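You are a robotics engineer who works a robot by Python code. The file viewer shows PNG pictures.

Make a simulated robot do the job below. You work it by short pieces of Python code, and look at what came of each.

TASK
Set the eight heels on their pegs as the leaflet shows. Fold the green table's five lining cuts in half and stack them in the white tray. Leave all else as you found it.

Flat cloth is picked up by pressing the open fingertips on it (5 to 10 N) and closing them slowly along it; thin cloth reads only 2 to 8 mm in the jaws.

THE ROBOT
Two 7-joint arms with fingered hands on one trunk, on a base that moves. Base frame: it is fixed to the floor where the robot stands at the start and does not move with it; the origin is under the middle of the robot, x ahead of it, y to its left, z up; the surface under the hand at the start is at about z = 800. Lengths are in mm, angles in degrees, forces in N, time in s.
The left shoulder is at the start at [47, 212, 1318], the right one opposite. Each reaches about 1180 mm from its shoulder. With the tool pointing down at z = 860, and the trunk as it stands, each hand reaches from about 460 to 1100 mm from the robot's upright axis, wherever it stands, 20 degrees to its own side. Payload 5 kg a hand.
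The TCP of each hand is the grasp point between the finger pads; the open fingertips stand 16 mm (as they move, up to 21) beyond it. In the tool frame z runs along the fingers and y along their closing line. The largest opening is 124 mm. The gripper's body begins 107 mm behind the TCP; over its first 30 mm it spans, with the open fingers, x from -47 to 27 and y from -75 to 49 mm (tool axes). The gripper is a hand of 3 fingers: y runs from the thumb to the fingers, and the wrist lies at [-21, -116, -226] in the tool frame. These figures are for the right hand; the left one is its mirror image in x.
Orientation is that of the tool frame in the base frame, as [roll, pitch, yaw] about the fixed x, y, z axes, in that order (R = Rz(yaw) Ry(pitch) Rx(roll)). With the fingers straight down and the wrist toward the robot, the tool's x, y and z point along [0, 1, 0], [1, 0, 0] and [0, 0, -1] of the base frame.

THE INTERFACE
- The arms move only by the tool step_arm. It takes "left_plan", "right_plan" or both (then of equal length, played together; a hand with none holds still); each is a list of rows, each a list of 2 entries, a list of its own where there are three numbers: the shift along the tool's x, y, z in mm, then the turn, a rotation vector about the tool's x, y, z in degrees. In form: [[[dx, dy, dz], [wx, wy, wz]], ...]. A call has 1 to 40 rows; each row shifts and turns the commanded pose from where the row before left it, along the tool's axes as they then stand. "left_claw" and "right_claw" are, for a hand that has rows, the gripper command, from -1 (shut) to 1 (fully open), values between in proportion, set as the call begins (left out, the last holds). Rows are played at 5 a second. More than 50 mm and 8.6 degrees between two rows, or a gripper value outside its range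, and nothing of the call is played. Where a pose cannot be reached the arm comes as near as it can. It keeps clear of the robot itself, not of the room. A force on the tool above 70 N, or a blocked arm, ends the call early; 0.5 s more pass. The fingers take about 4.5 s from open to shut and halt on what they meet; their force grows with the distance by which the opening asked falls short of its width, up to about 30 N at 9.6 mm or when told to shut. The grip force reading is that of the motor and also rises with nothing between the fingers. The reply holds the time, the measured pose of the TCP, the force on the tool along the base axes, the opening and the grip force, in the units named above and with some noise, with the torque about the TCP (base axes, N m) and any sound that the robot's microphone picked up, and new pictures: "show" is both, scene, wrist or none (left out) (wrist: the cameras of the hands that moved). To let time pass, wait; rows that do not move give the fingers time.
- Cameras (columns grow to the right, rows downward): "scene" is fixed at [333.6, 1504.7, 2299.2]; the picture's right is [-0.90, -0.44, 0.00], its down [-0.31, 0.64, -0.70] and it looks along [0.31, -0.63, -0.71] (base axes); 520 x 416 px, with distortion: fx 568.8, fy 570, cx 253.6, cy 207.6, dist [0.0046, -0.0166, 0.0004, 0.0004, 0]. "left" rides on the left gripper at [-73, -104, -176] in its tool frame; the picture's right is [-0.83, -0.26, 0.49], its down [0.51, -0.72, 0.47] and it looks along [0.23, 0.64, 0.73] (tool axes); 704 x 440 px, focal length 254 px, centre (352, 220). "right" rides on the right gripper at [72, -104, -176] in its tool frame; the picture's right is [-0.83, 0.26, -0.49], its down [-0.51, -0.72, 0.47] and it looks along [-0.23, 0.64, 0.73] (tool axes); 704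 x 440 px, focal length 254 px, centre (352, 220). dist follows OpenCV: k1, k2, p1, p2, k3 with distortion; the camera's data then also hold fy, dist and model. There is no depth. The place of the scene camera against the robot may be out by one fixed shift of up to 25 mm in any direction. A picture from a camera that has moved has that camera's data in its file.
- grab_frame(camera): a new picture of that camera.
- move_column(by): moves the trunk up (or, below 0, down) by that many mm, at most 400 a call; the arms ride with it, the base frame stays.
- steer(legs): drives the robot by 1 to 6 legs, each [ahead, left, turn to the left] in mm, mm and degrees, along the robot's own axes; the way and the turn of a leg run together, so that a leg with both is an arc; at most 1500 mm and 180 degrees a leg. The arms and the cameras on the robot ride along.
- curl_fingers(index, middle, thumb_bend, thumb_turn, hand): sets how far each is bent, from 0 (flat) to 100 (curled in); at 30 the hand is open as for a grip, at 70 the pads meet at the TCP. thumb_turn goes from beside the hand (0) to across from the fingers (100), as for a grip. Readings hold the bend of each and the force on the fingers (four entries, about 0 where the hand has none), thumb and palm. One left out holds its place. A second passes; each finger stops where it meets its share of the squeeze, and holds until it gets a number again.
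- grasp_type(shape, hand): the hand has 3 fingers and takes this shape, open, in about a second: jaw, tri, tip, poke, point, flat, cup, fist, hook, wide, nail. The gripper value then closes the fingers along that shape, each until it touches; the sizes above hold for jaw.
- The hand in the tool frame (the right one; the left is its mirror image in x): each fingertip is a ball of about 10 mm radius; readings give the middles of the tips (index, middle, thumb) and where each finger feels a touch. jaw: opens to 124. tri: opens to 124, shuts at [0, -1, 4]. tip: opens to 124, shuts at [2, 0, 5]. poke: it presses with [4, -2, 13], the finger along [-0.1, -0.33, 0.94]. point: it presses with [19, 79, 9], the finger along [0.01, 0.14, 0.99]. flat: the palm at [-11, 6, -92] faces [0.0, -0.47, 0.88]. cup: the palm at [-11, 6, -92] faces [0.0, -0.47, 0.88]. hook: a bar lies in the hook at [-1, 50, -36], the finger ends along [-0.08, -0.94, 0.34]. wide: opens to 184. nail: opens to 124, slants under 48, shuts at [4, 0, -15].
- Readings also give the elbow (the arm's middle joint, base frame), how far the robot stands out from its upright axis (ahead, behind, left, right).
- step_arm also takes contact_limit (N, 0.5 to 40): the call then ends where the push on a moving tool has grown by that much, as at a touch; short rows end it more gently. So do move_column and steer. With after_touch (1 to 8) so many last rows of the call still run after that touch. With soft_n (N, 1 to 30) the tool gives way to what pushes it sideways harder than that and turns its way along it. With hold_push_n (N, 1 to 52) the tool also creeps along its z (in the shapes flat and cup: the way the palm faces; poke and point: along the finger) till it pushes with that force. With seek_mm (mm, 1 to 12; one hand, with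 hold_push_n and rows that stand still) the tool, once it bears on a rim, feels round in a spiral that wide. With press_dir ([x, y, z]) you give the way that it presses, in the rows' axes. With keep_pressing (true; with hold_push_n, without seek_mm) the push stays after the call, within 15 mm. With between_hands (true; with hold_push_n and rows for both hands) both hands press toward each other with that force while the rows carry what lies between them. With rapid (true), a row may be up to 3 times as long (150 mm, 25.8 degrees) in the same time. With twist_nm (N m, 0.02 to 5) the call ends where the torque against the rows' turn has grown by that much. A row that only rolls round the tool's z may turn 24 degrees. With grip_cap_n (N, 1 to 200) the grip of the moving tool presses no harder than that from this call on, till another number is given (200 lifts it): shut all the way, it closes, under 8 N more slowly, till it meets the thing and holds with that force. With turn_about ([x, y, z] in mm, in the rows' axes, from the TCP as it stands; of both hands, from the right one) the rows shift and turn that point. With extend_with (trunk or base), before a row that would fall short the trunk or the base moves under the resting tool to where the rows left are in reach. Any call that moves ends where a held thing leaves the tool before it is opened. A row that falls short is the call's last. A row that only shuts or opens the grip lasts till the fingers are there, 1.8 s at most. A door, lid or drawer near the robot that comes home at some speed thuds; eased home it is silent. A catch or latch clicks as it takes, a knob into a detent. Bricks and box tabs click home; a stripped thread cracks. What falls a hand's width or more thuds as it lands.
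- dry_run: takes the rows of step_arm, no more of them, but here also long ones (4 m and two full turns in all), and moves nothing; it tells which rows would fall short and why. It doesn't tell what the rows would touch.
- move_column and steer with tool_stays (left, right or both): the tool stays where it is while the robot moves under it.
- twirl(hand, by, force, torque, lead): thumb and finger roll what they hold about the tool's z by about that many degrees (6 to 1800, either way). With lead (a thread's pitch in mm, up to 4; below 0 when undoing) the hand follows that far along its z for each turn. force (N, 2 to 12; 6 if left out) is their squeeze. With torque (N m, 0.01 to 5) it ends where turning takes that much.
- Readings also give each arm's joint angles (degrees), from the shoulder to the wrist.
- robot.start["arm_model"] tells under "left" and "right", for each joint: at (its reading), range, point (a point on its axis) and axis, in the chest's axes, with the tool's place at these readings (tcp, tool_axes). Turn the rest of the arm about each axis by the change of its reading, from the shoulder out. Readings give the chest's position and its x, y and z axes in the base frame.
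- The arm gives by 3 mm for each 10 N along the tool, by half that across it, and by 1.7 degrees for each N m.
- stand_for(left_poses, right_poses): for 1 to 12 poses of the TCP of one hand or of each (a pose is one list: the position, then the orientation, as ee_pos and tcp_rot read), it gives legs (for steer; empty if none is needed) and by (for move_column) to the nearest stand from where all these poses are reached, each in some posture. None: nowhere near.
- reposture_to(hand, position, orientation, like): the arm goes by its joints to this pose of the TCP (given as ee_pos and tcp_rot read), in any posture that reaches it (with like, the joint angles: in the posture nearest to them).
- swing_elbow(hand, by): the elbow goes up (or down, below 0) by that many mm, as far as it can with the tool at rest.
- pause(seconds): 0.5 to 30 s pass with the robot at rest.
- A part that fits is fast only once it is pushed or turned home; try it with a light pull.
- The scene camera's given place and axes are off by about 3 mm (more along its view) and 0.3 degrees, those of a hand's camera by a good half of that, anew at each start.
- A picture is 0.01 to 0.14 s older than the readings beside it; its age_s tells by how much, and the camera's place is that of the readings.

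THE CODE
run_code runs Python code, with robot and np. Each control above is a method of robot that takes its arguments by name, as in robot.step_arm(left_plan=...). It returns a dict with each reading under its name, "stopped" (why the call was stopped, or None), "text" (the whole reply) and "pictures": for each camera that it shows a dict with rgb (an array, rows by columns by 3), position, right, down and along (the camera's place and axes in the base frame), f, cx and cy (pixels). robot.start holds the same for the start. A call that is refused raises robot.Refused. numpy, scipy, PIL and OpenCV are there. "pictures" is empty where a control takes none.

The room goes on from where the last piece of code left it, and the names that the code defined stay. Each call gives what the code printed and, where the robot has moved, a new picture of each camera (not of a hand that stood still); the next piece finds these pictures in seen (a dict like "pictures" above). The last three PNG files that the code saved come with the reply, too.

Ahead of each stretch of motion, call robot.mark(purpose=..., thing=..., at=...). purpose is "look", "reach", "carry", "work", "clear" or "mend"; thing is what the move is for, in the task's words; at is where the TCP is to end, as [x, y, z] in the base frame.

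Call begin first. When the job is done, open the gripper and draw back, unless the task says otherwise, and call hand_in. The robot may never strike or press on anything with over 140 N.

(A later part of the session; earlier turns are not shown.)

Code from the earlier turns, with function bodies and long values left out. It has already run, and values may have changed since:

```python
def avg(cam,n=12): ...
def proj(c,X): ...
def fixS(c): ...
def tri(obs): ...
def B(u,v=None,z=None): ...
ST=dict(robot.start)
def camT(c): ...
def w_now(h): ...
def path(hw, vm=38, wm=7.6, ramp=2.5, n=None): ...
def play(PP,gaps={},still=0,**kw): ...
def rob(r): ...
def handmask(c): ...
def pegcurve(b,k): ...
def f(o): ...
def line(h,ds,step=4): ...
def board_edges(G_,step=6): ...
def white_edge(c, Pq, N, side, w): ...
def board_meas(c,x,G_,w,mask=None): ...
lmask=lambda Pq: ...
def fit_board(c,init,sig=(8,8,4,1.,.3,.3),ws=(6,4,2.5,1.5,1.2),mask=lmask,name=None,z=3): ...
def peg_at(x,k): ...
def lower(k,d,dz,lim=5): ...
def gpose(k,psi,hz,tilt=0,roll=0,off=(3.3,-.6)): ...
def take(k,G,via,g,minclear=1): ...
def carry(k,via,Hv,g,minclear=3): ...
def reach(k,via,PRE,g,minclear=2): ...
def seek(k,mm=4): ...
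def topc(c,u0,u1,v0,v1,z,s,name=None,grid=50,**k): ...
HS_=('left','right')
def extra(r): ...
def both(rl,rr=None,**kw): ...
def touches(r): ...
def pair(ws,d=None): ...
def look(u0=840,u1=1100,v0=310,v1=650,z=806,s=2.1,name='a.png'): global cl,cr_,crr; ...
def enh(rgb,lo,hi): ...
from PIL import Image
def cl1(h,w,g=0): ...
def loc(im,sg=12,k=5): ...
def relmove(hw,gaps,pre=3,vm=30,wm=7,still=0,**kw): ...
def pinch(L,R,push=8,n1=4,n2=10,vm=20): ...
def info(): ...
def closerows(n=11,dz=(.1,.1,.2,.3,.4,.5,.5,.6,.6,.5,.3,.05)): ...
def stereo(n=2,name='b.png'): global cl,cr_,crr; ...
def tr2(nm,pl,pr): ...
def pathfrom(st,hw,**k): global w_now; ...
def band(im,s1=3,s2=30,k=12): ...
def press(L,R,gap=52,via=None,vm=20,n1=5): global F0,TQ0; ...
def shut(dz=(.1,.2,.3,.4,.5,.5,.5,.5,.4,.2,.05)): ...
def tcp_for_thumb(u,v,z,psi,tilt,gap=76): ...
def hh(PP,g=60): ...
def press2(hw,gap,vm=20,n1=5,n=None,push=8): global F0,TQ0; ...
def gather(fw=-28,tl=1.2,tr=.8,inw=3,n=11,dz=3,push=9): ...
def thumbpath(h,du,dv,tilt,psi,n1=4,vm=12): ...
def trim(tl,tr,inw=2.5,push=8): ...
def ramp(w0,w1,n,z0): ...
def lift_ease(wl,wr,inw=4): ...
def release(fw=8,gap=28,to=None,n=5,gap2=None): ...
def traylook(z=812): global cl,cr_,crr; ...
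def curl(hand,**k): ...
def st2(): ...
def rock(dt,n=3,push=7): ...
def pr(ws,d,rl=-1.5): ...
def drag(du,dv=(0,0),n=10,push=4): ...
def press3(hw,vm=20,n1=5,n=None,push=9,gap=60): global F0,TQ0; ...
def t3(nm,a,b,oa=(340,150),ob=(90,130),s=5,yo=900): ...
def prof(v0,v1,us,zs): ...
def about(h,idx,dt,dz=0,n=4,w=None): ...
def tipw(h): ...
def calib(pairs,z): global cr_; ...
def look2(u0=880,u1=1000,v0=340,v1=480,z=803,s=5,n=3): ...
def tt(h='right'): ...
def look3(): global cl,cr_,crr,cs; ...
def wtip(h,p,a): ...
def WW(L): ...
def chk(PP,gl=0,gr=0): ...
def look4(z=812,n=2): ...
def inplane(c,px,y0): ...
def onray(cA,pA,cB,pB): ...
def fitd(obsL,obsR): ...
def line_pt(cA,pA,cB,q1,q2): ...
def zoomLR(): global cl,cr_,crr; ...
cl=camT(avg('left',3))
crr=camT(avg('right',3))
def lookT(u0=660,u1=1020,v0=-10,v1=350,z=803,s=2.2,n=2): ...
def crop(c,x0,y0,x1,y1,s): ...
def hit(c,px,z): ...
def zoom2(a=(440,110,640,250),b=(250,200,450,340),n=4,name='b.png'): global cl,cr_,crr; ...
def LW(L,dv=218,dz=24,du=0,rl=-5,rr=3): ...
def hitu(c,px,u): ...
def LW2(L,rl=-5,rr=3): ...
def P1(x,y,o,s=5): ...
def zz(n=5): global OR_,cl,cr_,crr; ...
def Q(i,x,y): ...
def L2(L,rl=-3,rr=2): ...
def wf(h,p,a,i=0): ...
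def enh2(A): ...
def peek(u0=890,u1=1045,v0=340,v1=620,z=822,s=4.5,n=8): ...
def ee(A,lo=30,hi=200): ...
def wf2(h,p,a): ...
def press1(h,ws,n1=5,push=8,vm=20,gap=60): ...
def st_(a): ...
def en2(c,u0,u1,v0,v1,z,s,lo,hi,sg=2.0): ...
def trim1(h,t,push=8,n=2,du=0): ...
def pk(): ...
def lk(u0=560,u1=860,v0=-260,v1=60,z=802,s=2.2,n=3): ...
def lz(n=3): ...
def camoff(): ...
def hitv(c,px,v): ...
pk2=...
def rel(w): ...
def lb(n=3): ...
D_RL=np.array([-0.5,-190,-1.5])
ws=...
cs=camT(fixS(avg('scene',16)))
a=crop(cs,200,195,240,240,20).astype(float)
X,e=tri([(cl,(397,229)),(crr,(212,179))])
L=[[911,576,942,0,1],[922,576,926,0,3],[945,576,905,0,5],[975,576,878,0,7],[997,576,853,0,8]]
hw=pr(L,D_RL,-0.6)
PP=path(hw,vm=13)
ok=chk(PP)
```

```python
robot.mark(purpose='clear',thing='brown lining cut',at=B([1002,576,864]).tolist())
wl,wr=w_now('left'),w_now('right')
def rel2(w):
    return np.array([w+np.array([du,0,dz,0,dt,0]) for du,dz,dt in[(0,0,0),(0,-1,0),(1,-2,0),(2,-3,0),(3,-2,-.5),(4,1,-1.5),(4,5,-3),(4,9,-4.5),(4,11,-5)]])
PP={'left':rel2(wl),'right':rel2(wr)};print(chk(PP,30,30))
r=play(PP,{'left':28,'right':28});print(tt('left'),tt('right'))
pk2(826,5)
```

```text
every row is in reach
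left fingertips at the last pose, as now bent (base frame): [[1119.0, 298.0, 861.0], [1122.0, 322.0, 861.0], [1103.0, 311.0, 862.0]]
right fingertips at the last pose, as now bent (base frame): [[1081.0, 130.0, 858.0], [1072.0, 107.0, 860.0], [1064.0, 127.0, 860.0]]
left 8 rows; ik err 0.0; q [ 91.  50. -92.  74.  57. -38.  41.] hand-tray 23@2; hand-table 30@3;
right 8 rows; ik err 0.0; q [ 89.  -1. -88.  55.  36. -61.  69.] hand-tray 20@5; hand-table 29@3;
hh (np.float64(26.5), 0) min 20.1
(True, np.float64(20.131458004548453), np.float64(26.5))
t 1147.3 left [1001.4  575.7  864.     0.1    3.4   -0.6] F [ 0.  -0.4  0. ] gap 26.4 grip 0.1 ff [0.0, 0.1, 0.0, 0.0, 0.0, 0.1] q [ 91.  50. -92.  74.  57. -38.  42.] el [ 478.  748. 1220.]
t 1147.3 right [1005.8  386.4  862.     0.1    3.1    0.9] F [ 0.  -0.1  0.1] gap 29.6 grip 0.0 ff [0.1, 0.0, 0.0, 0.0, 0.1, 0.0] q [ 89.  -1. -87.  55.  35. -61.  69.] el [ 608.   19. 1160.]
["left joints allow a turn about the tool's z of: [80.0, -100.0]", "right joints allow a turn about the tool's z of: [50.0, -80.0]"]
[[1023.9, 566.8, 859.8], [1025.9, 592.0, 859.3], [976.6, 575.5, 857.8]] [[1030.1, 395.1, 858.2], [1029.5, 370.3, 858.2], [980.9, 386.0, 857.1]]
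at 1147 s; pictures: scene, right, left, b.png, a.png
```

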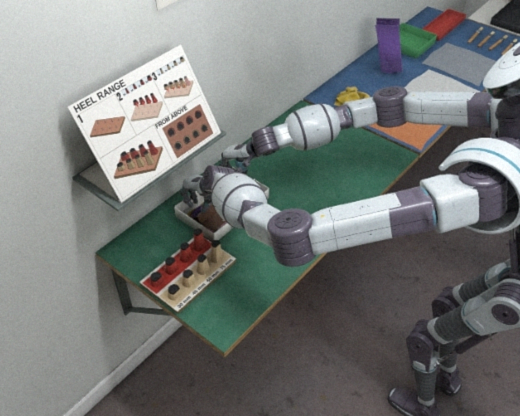

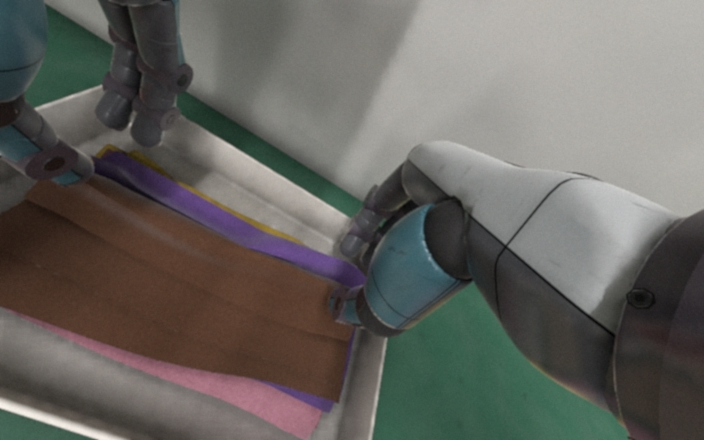

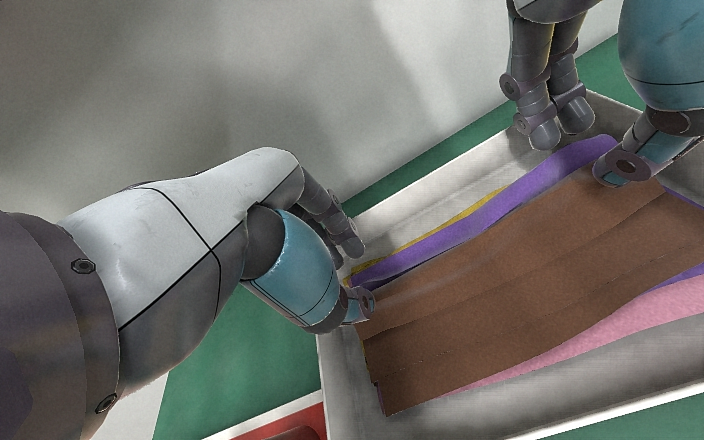

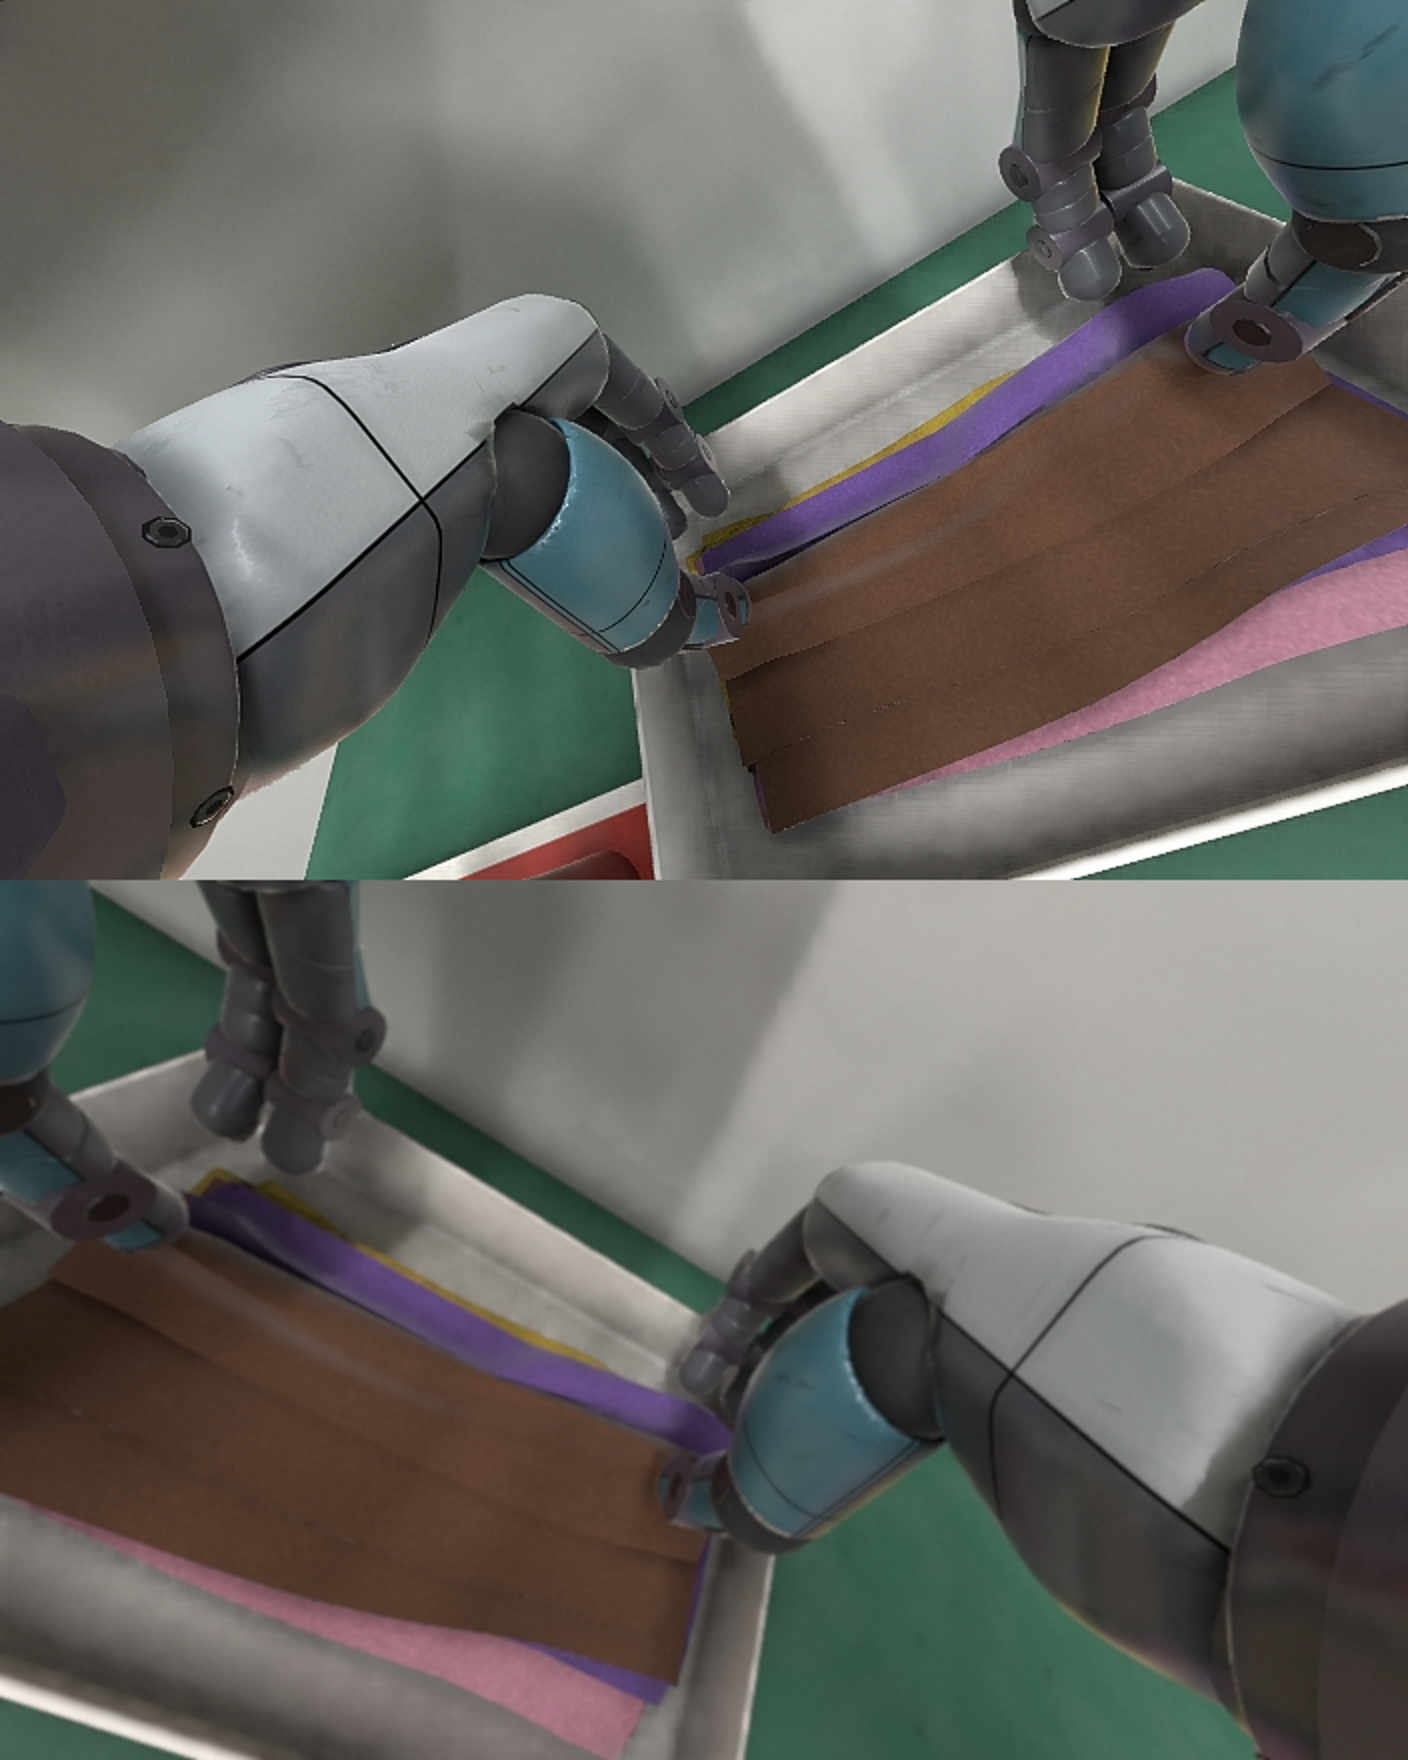

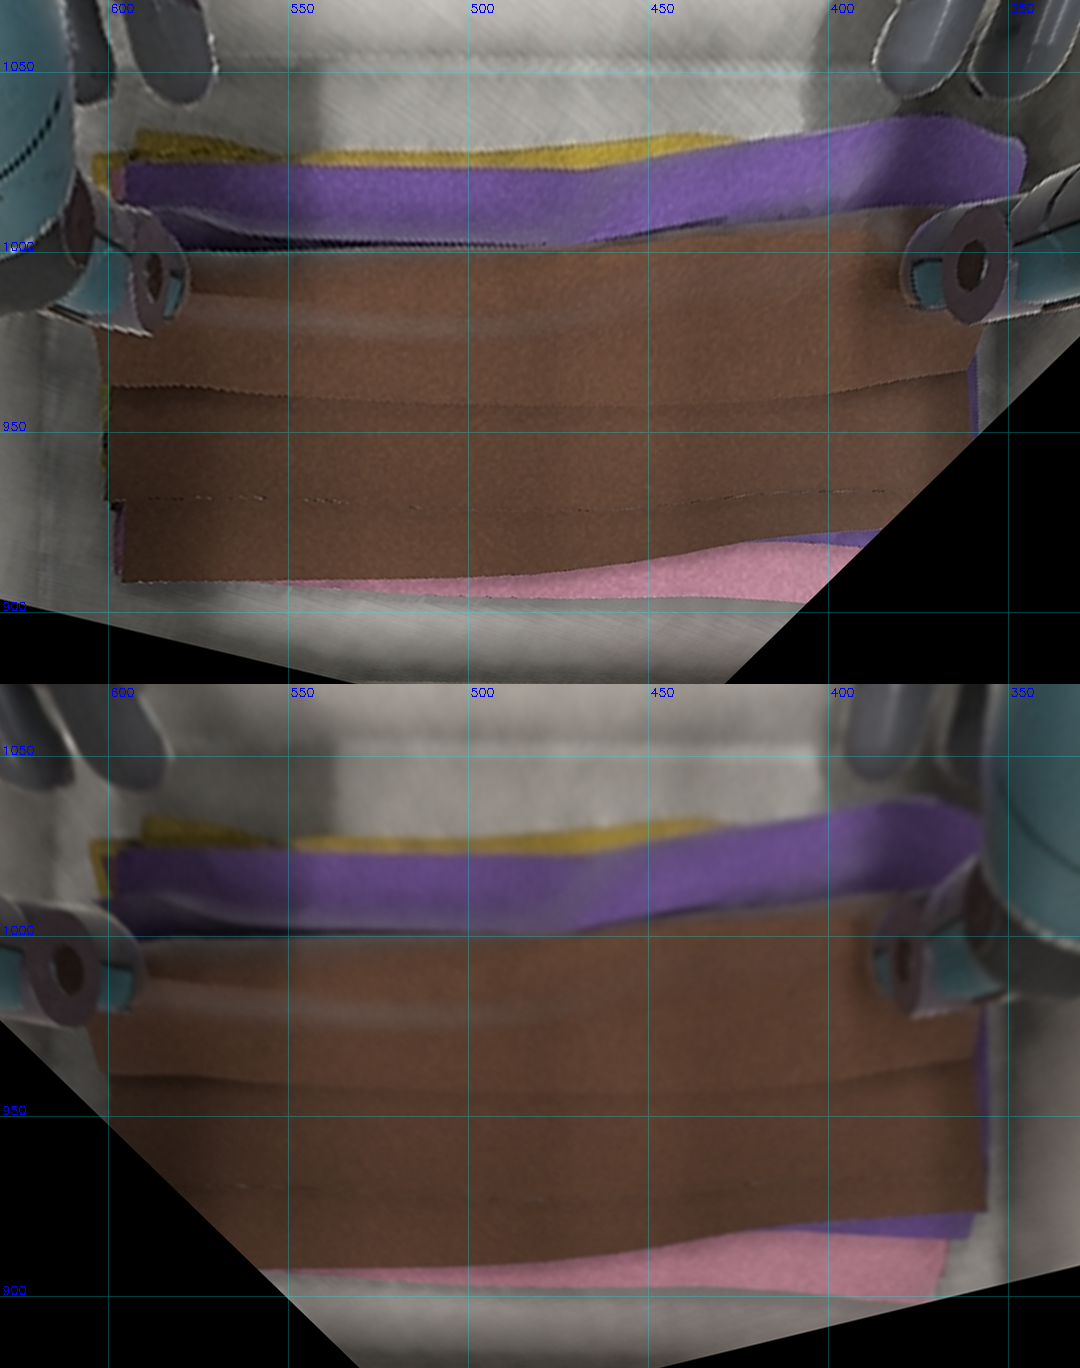

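```python
robot.mark(purpose='mend',thing='brown lining cut',at=B([962,576,827]).tolist())
for h in HS_: curl(h,index=68,middle=68,thumb_bend=64)
print(ST['left_fingertips'],ST['right_fingertips'])
wl=wf('left',[942,577,835],[0,2.0,-1.0],2);wr=wf('right',[944,387,834],[0,2.2,1.0],2);print(wl,wr)
hw={'left':[wl+[6,0,12,0,0,0],wl],'right':[wr+[6,0,12,0,0,0],wr]}
print(chk(path(hw,vm=14),20,20))
press3(hw,vm=14,n1=9,push=7,gap=20);print(tt('left'),tt('right'))
pk2(824,5)
```

```text
[[-8.4, 12.5, 5.3], [16.0, 13.6, 5.8], [-0.8, -20.4, 4.6]] [[8.1, 13.2, 4.6], [-15.9, 12.9, 5.6], [0.5, -21.4, 3.8]]
[962.22703519 577.89253556 840.294377     0.           2.          -1.        ] [965.23835274 386.41946875 838.60926854   0.           2.2          1.        ]
every row is in reach
left fingertips at the last pose, as now bent (base frame): [[1086.0, 309.0, 836.0], [1092.0, 333.0, 835.0], [1056.0, 325.0, 836.0]]
right fingertips at the last pose, as now bent (base frame): [[1046.0, 140.0, 835.0], [1040.0, 115.0, 835.0], [1011.0, 139.0, 835.0]]
left 7 rows; ik err 0.0; q [ 89.  54. -92.  80.  54. -38.  45.] hand-tray 21@6; hand-table 24@7;
right 7 rows; ik err 0.0; q [ 87.   2. -89.  62.  33. -64.  74.] hand-table 22@7; hand-tray 26@6;
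hh (np.float64(26.4), 0) min 21.2
(True, np.float64(21.24524510380934), np.float64(26.4))
left 7 rows; ik err 0.0; q [ 89.  54. -92.  80.  54. -38.  45.] hand-tray 21@6; hand-table 24@7;
right 7 rows; ik err 0.0; q [ 87.   2. -89.  62.  33. -64.  74.] hand-table 22@7; hand-tray 26@6;
t 1150.9 left [960.7 578.4 840.1   0.1   1.6  -0.8] F [ 0.1  0.  -0.2] gap 18.8 grip 0.1 ff [0.0, 0.0, 0.0, 0.1, 0.0, 0.0] q [ 90.  54. -93.  79.  55. -38.  45.] el [ 456.  764. 1217.]
t 1150.9 right [964.8 386.2 839.3  -0.    1.8   1. ] F [ 0.1 -0.1  0. ] gap 19.1 grip 0.0 ff [0.0, 0.1, 0.0, 0.1, 0.1, 0.1] q [ 87.   2. -89.  62.  34. -64.  73.] el [ 604.   -3. 1145.]
["left joints allow a turn about the tool's z of: [20.0, -140.0]", "right joints allow a turn about the tool's z of: [60.0, -90.0]"]
t 1153.2 left [961.7 577.8 824.2   0.1   1.8  -0.9] F [1.1 0.6 7.4] gap 18.6 grip 0.1 ff [0.0, 0.1, 0.0, 0.1, 0.1, 0.0] q [ 88.  53. -93.  78.  54. -36.  45.] el [ 460.  759. 1208.]
t 1153.2 right [964.9 386.7 823.9  -0.    1.9   1.1] F [-0.3 -0.8  7.4] gap 18.8 grip 0.1 ff [0.0, 0.0, 0.0, 0.1, 0.0, 0.0] q [ 86.   1. -89.  60.  33. -63.  73.] el [ 600.    2. 1136.]
left [961.7 577.8 824.2   0.1   1.8  -0.9] lever [ 7.6 -0.7  2.5] tips [[-8.4, 12.5, 5.3], [16.0, 13.6, 5.8], [-0.8, -20.4, 4.6]] bend [68.0, 68.0, 64.0, 100.0]
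right [964.9 386.7 823.9  -0.    1.9   1.1] lever [ 7.4 -3.6 -7.9] tips [[8.1, 13.2, 4.6], [-15.8, 13.5, 4.1], [0.0, -20.2, 2.9]] bend [68.0, 68.0, 64.0, 100.0]
[[974.4, 569.4, 819.4], [975.5, 593.8, 818.6], [941.5, 576.9, 819.0]] [[978.3, 394.9, 819.9], [978.6, 371.0, 819.9], [944.8, 386.8, 820.3]]
at 1153 s; pictures: scene, right, left, b.png, a.png
```

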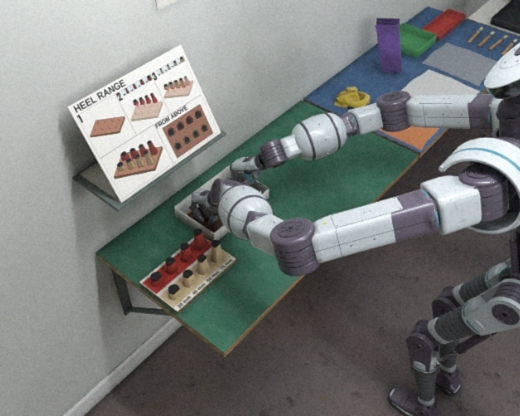

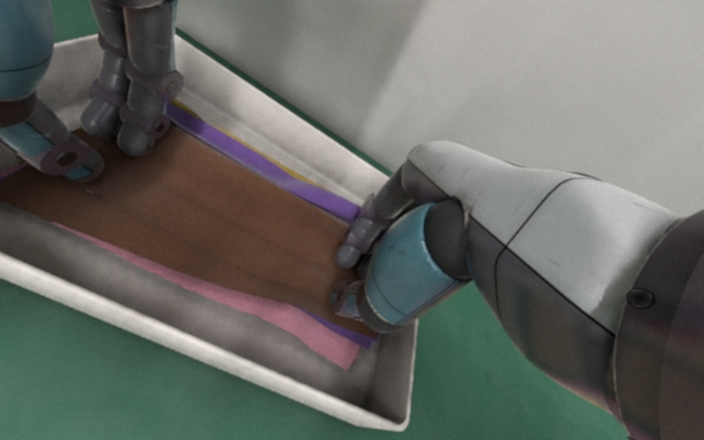

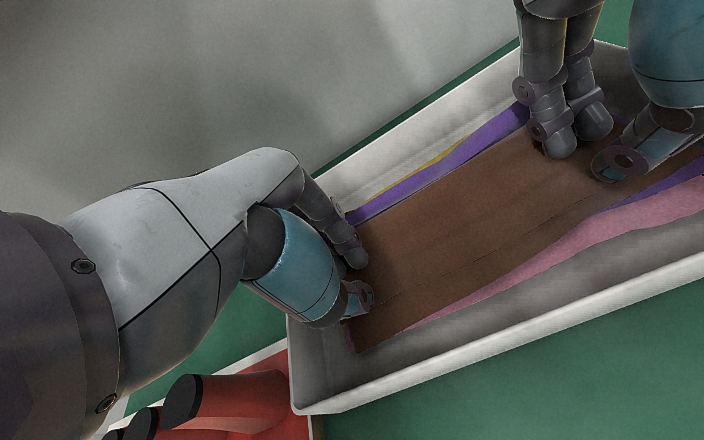

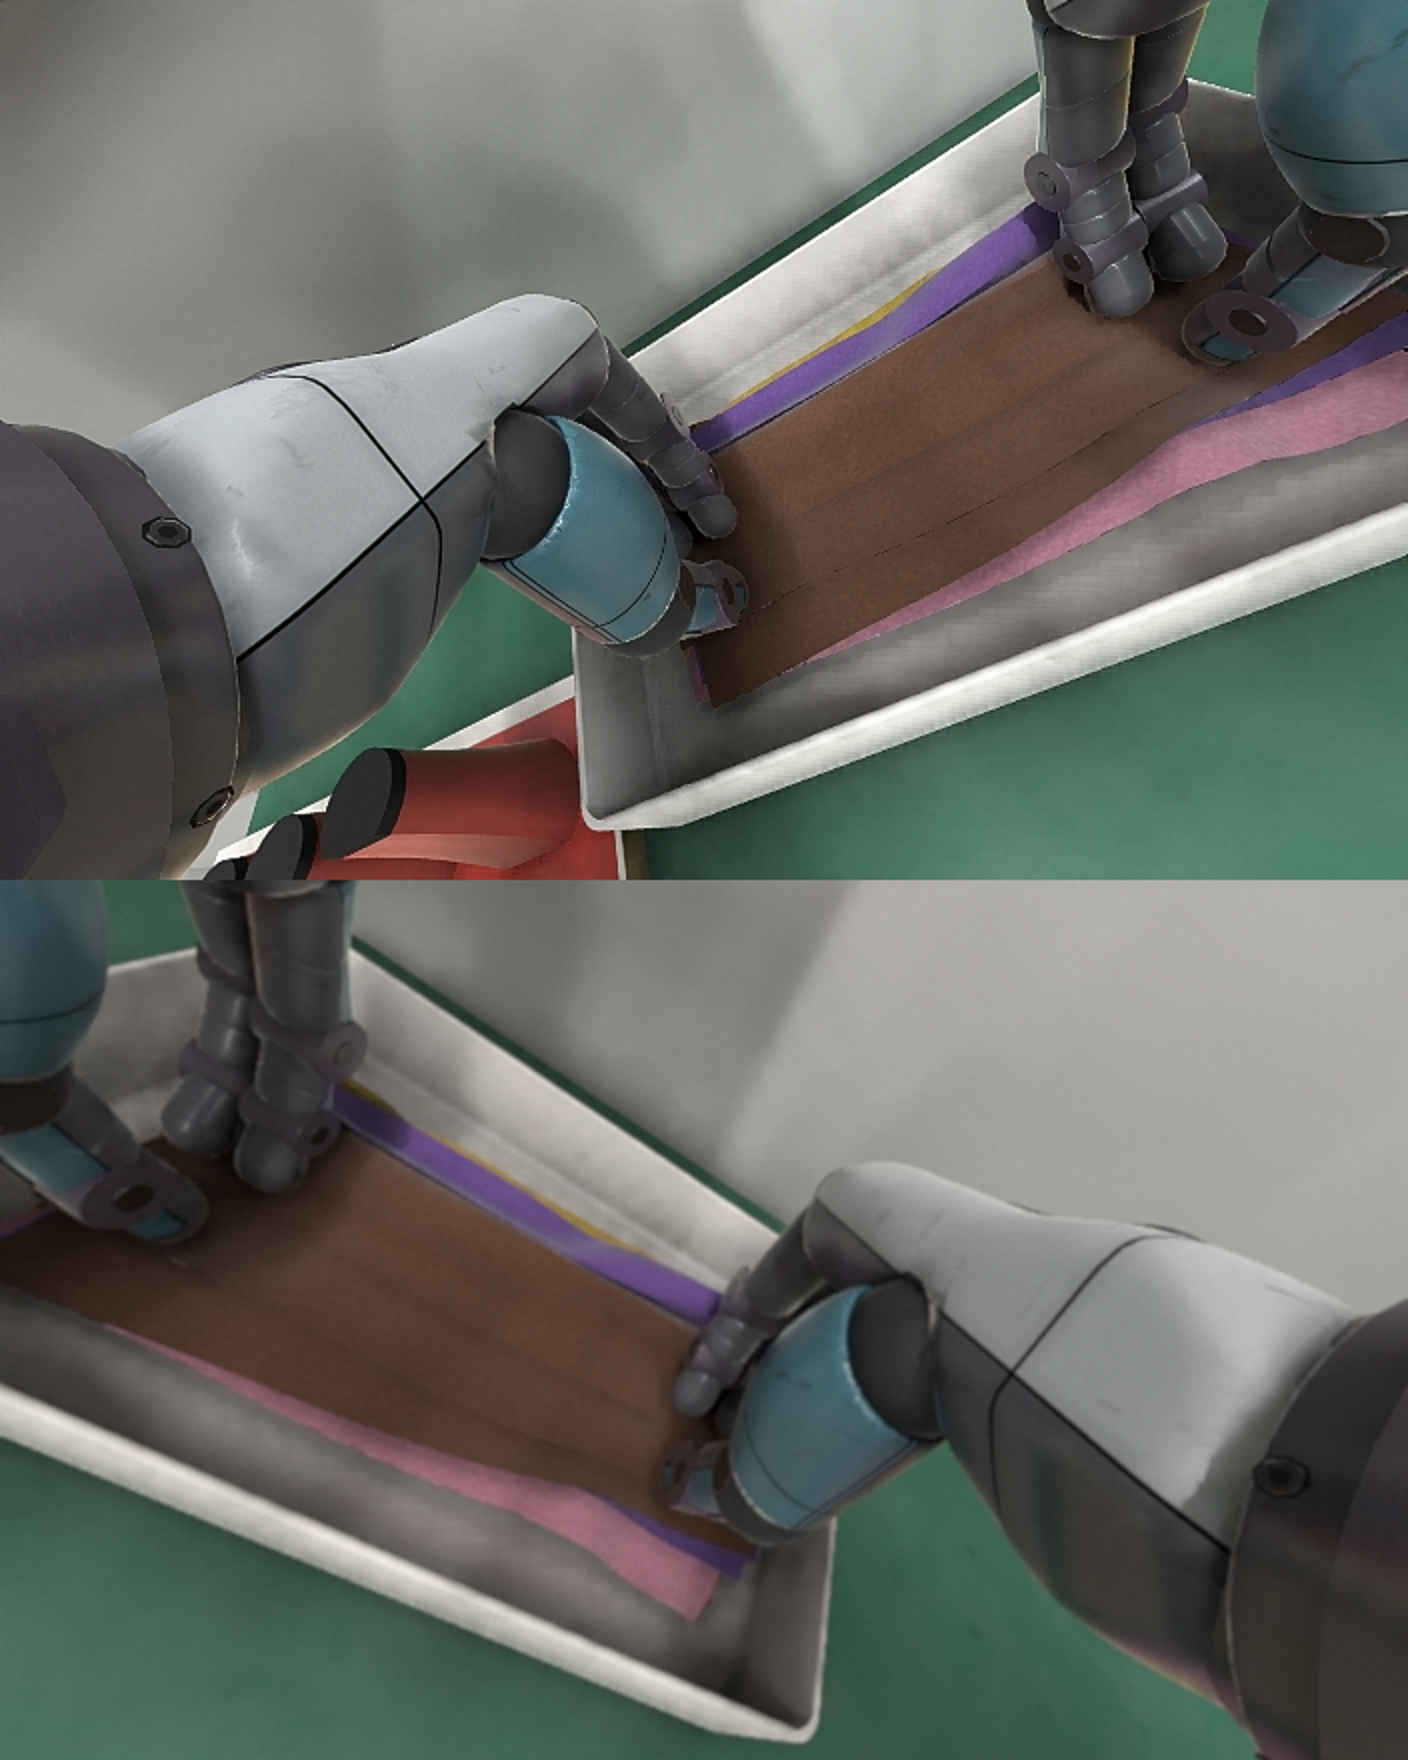

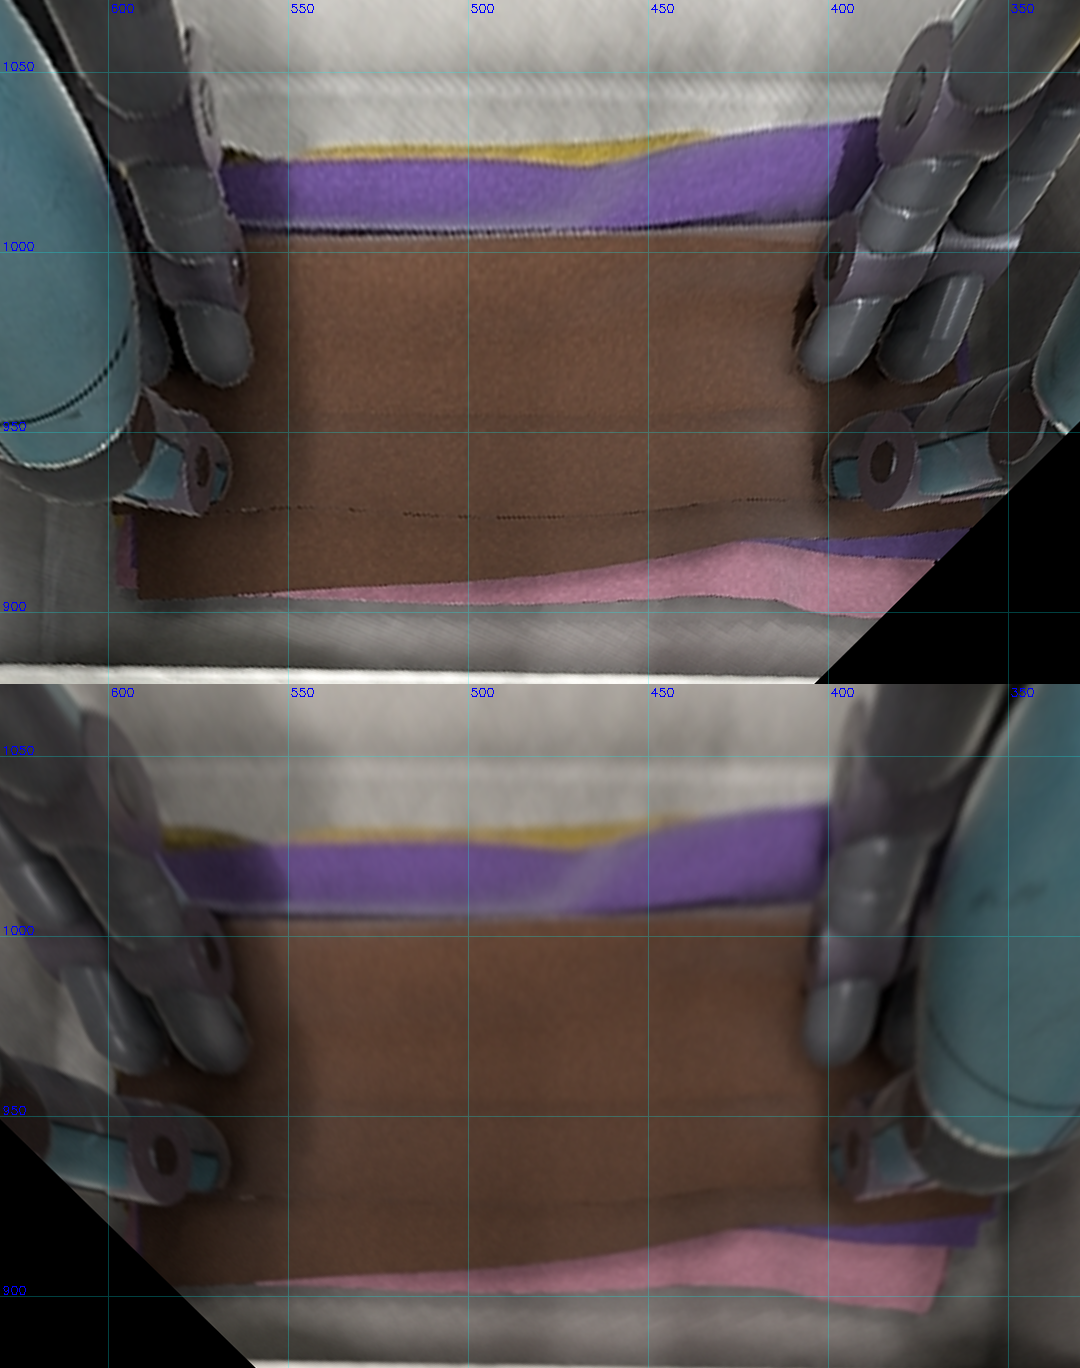

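```python
for h in HS_: curl(h,index=55,middle=55)
st2();print(tt('left'),tt('right'))
def pk3(z=824,n=6):
    stereo(n,'b.png')
    f=lambda c:np.clip((topc(c,890,1060,335,625,z,4).astype(float)/150)**1.0*255,0,255).astype(np.uint8)
    Image.fromarray(np.vstack([f(cl),f(crr)])).save('a.png')
pk3()
```

```text
left [961.2 577.9 824.    0.1   1.7  -0.9] lever [  5.7 -23.4   6.7] tips [[-7.7, 30.9, 4.5], [16.2, 31.8, 5.0], [-1.8, -19.2, 3.5]] bend [56.0, 56.0, 65.0, 100.0]
right [964.5 387.3 824.4   0.1   1.9   1.1] lever [ 5.4 11.7 -0.8] tips [[8.8, 29.2, 4.0], [-14.6, 30.6, 4.0], [-0.3, -19.3, 3.3]] bend [58.0, 56.0, 64.0, 100.0]
[[992.2, 570.2, 820.5], [993.1, 594.1, 819.7], [942.1, 576.0, 820.0]] [[993.8, 396.2, 821.5], [995.2, 372.8, 821.1], [945.3, 387.1, 820.5]]
at 1156 s; pictures: scene, right, left, b.png, a.png
```

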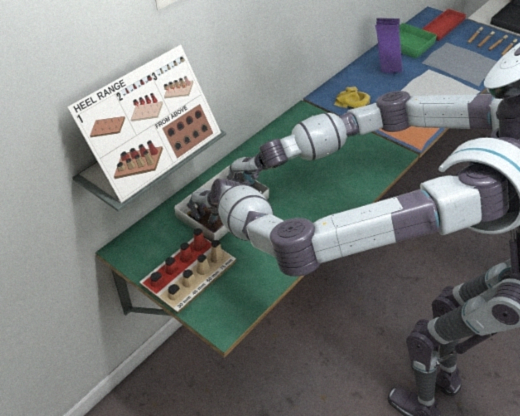

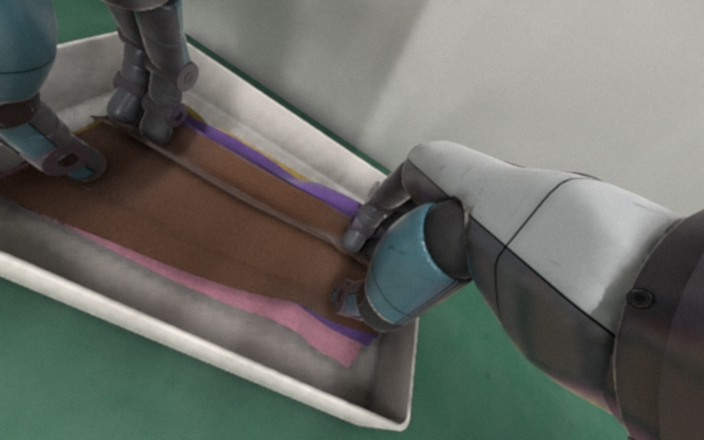

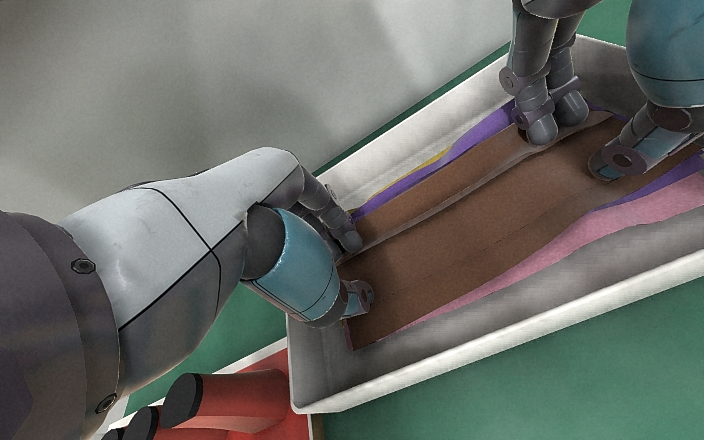

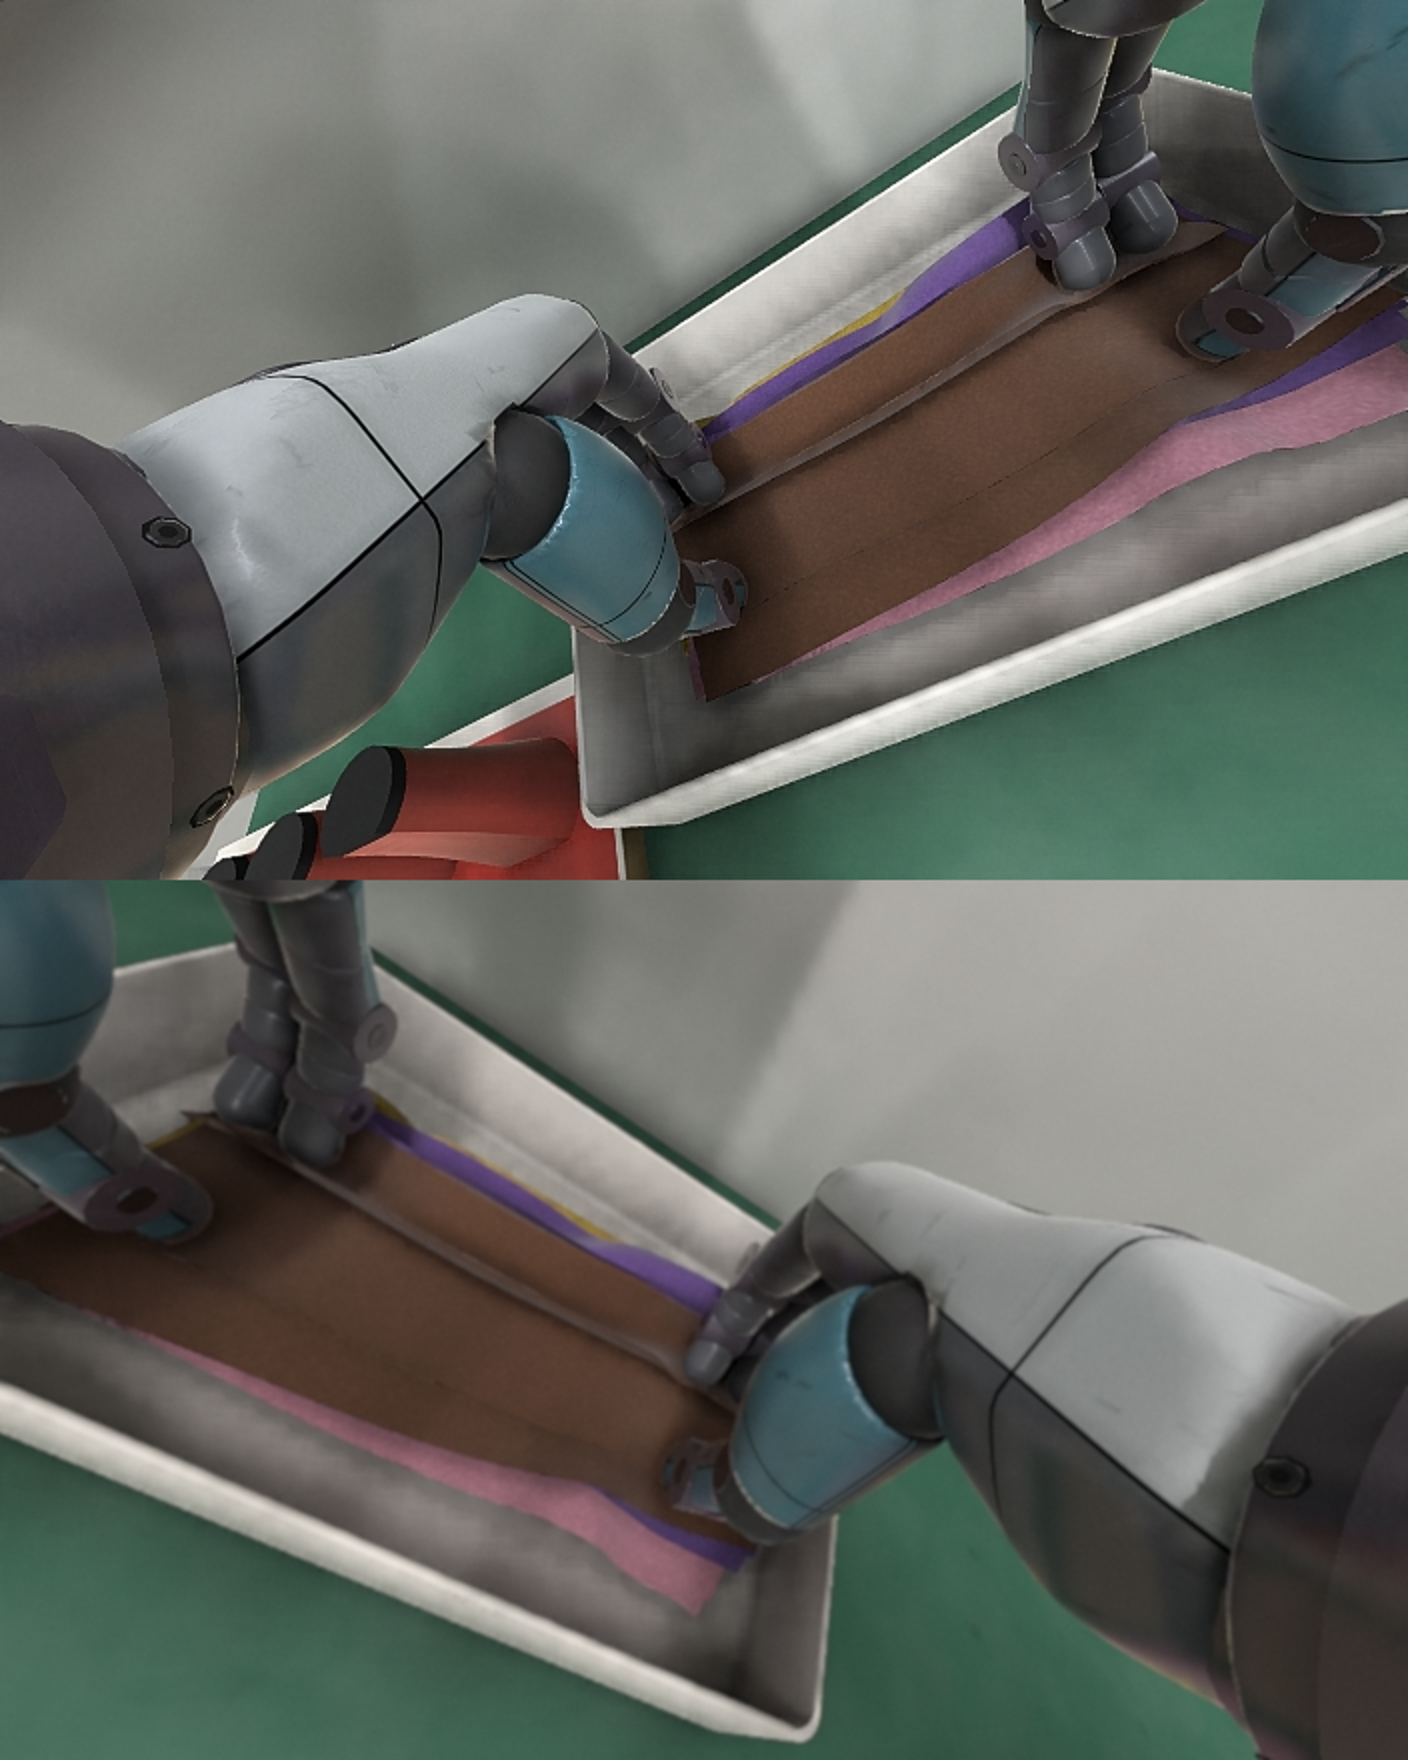

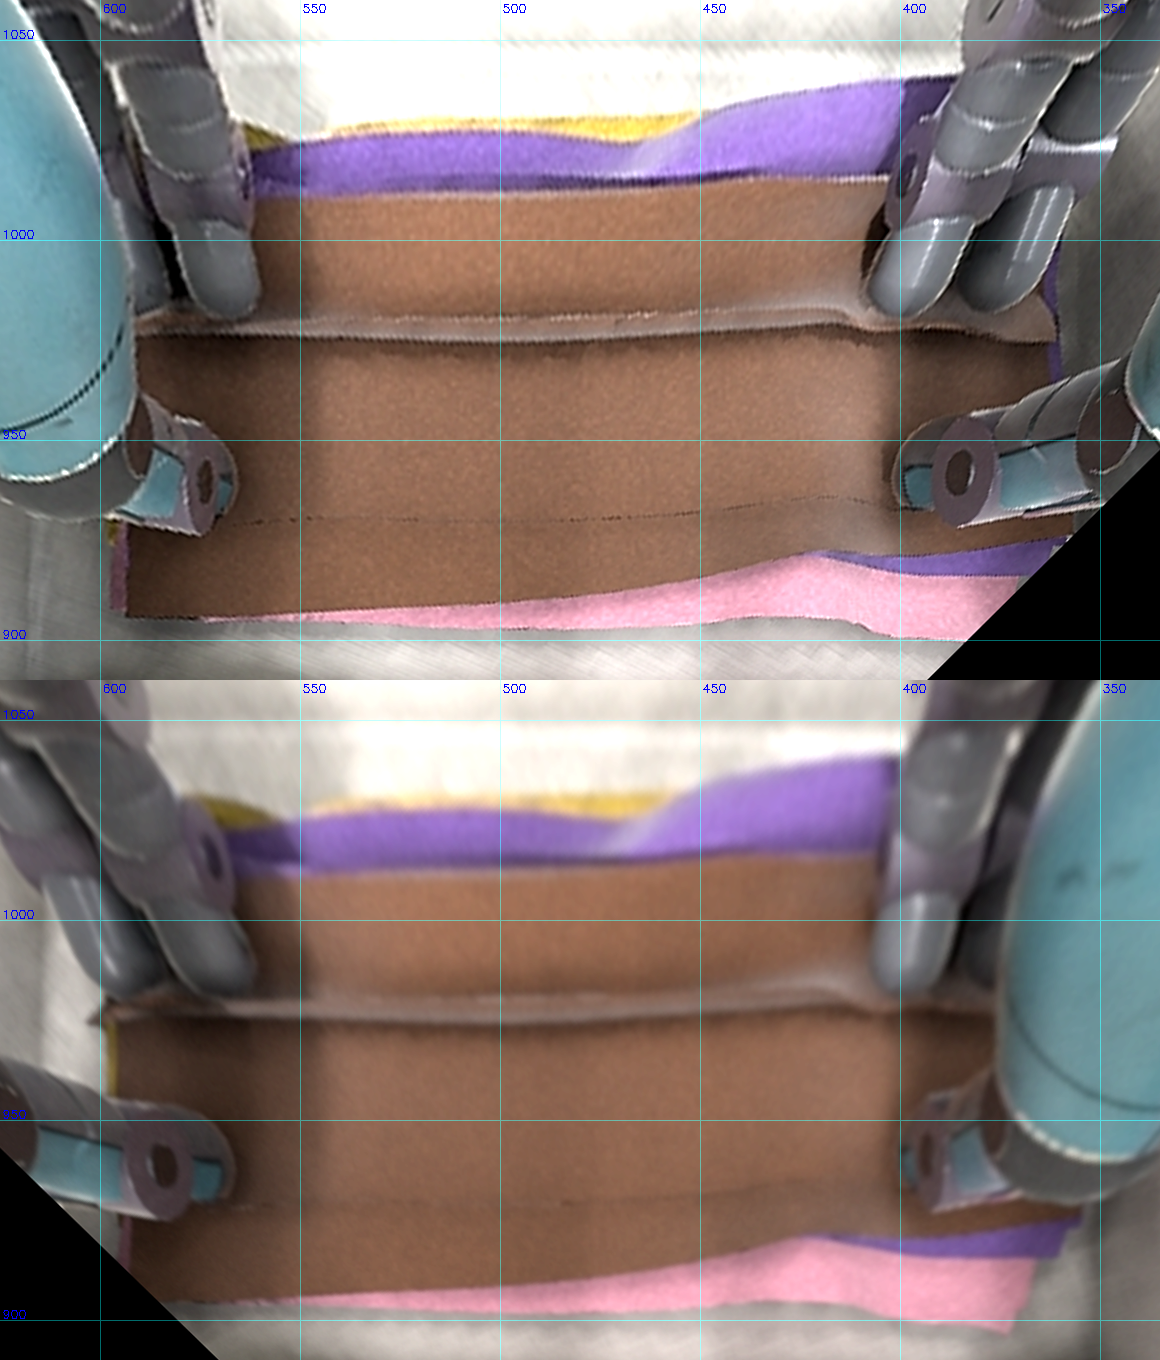

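```python
pk3()
print(w_now('left'), w_now('right'))
```

```text
[961.18147645 577.89164151 824.           0.1          1.7         -0.9       ] [964.47720581 387.32423042 824.4          0.1          1.9          1.1       ]
at 1156 s; pictures: b.png, a.png
```

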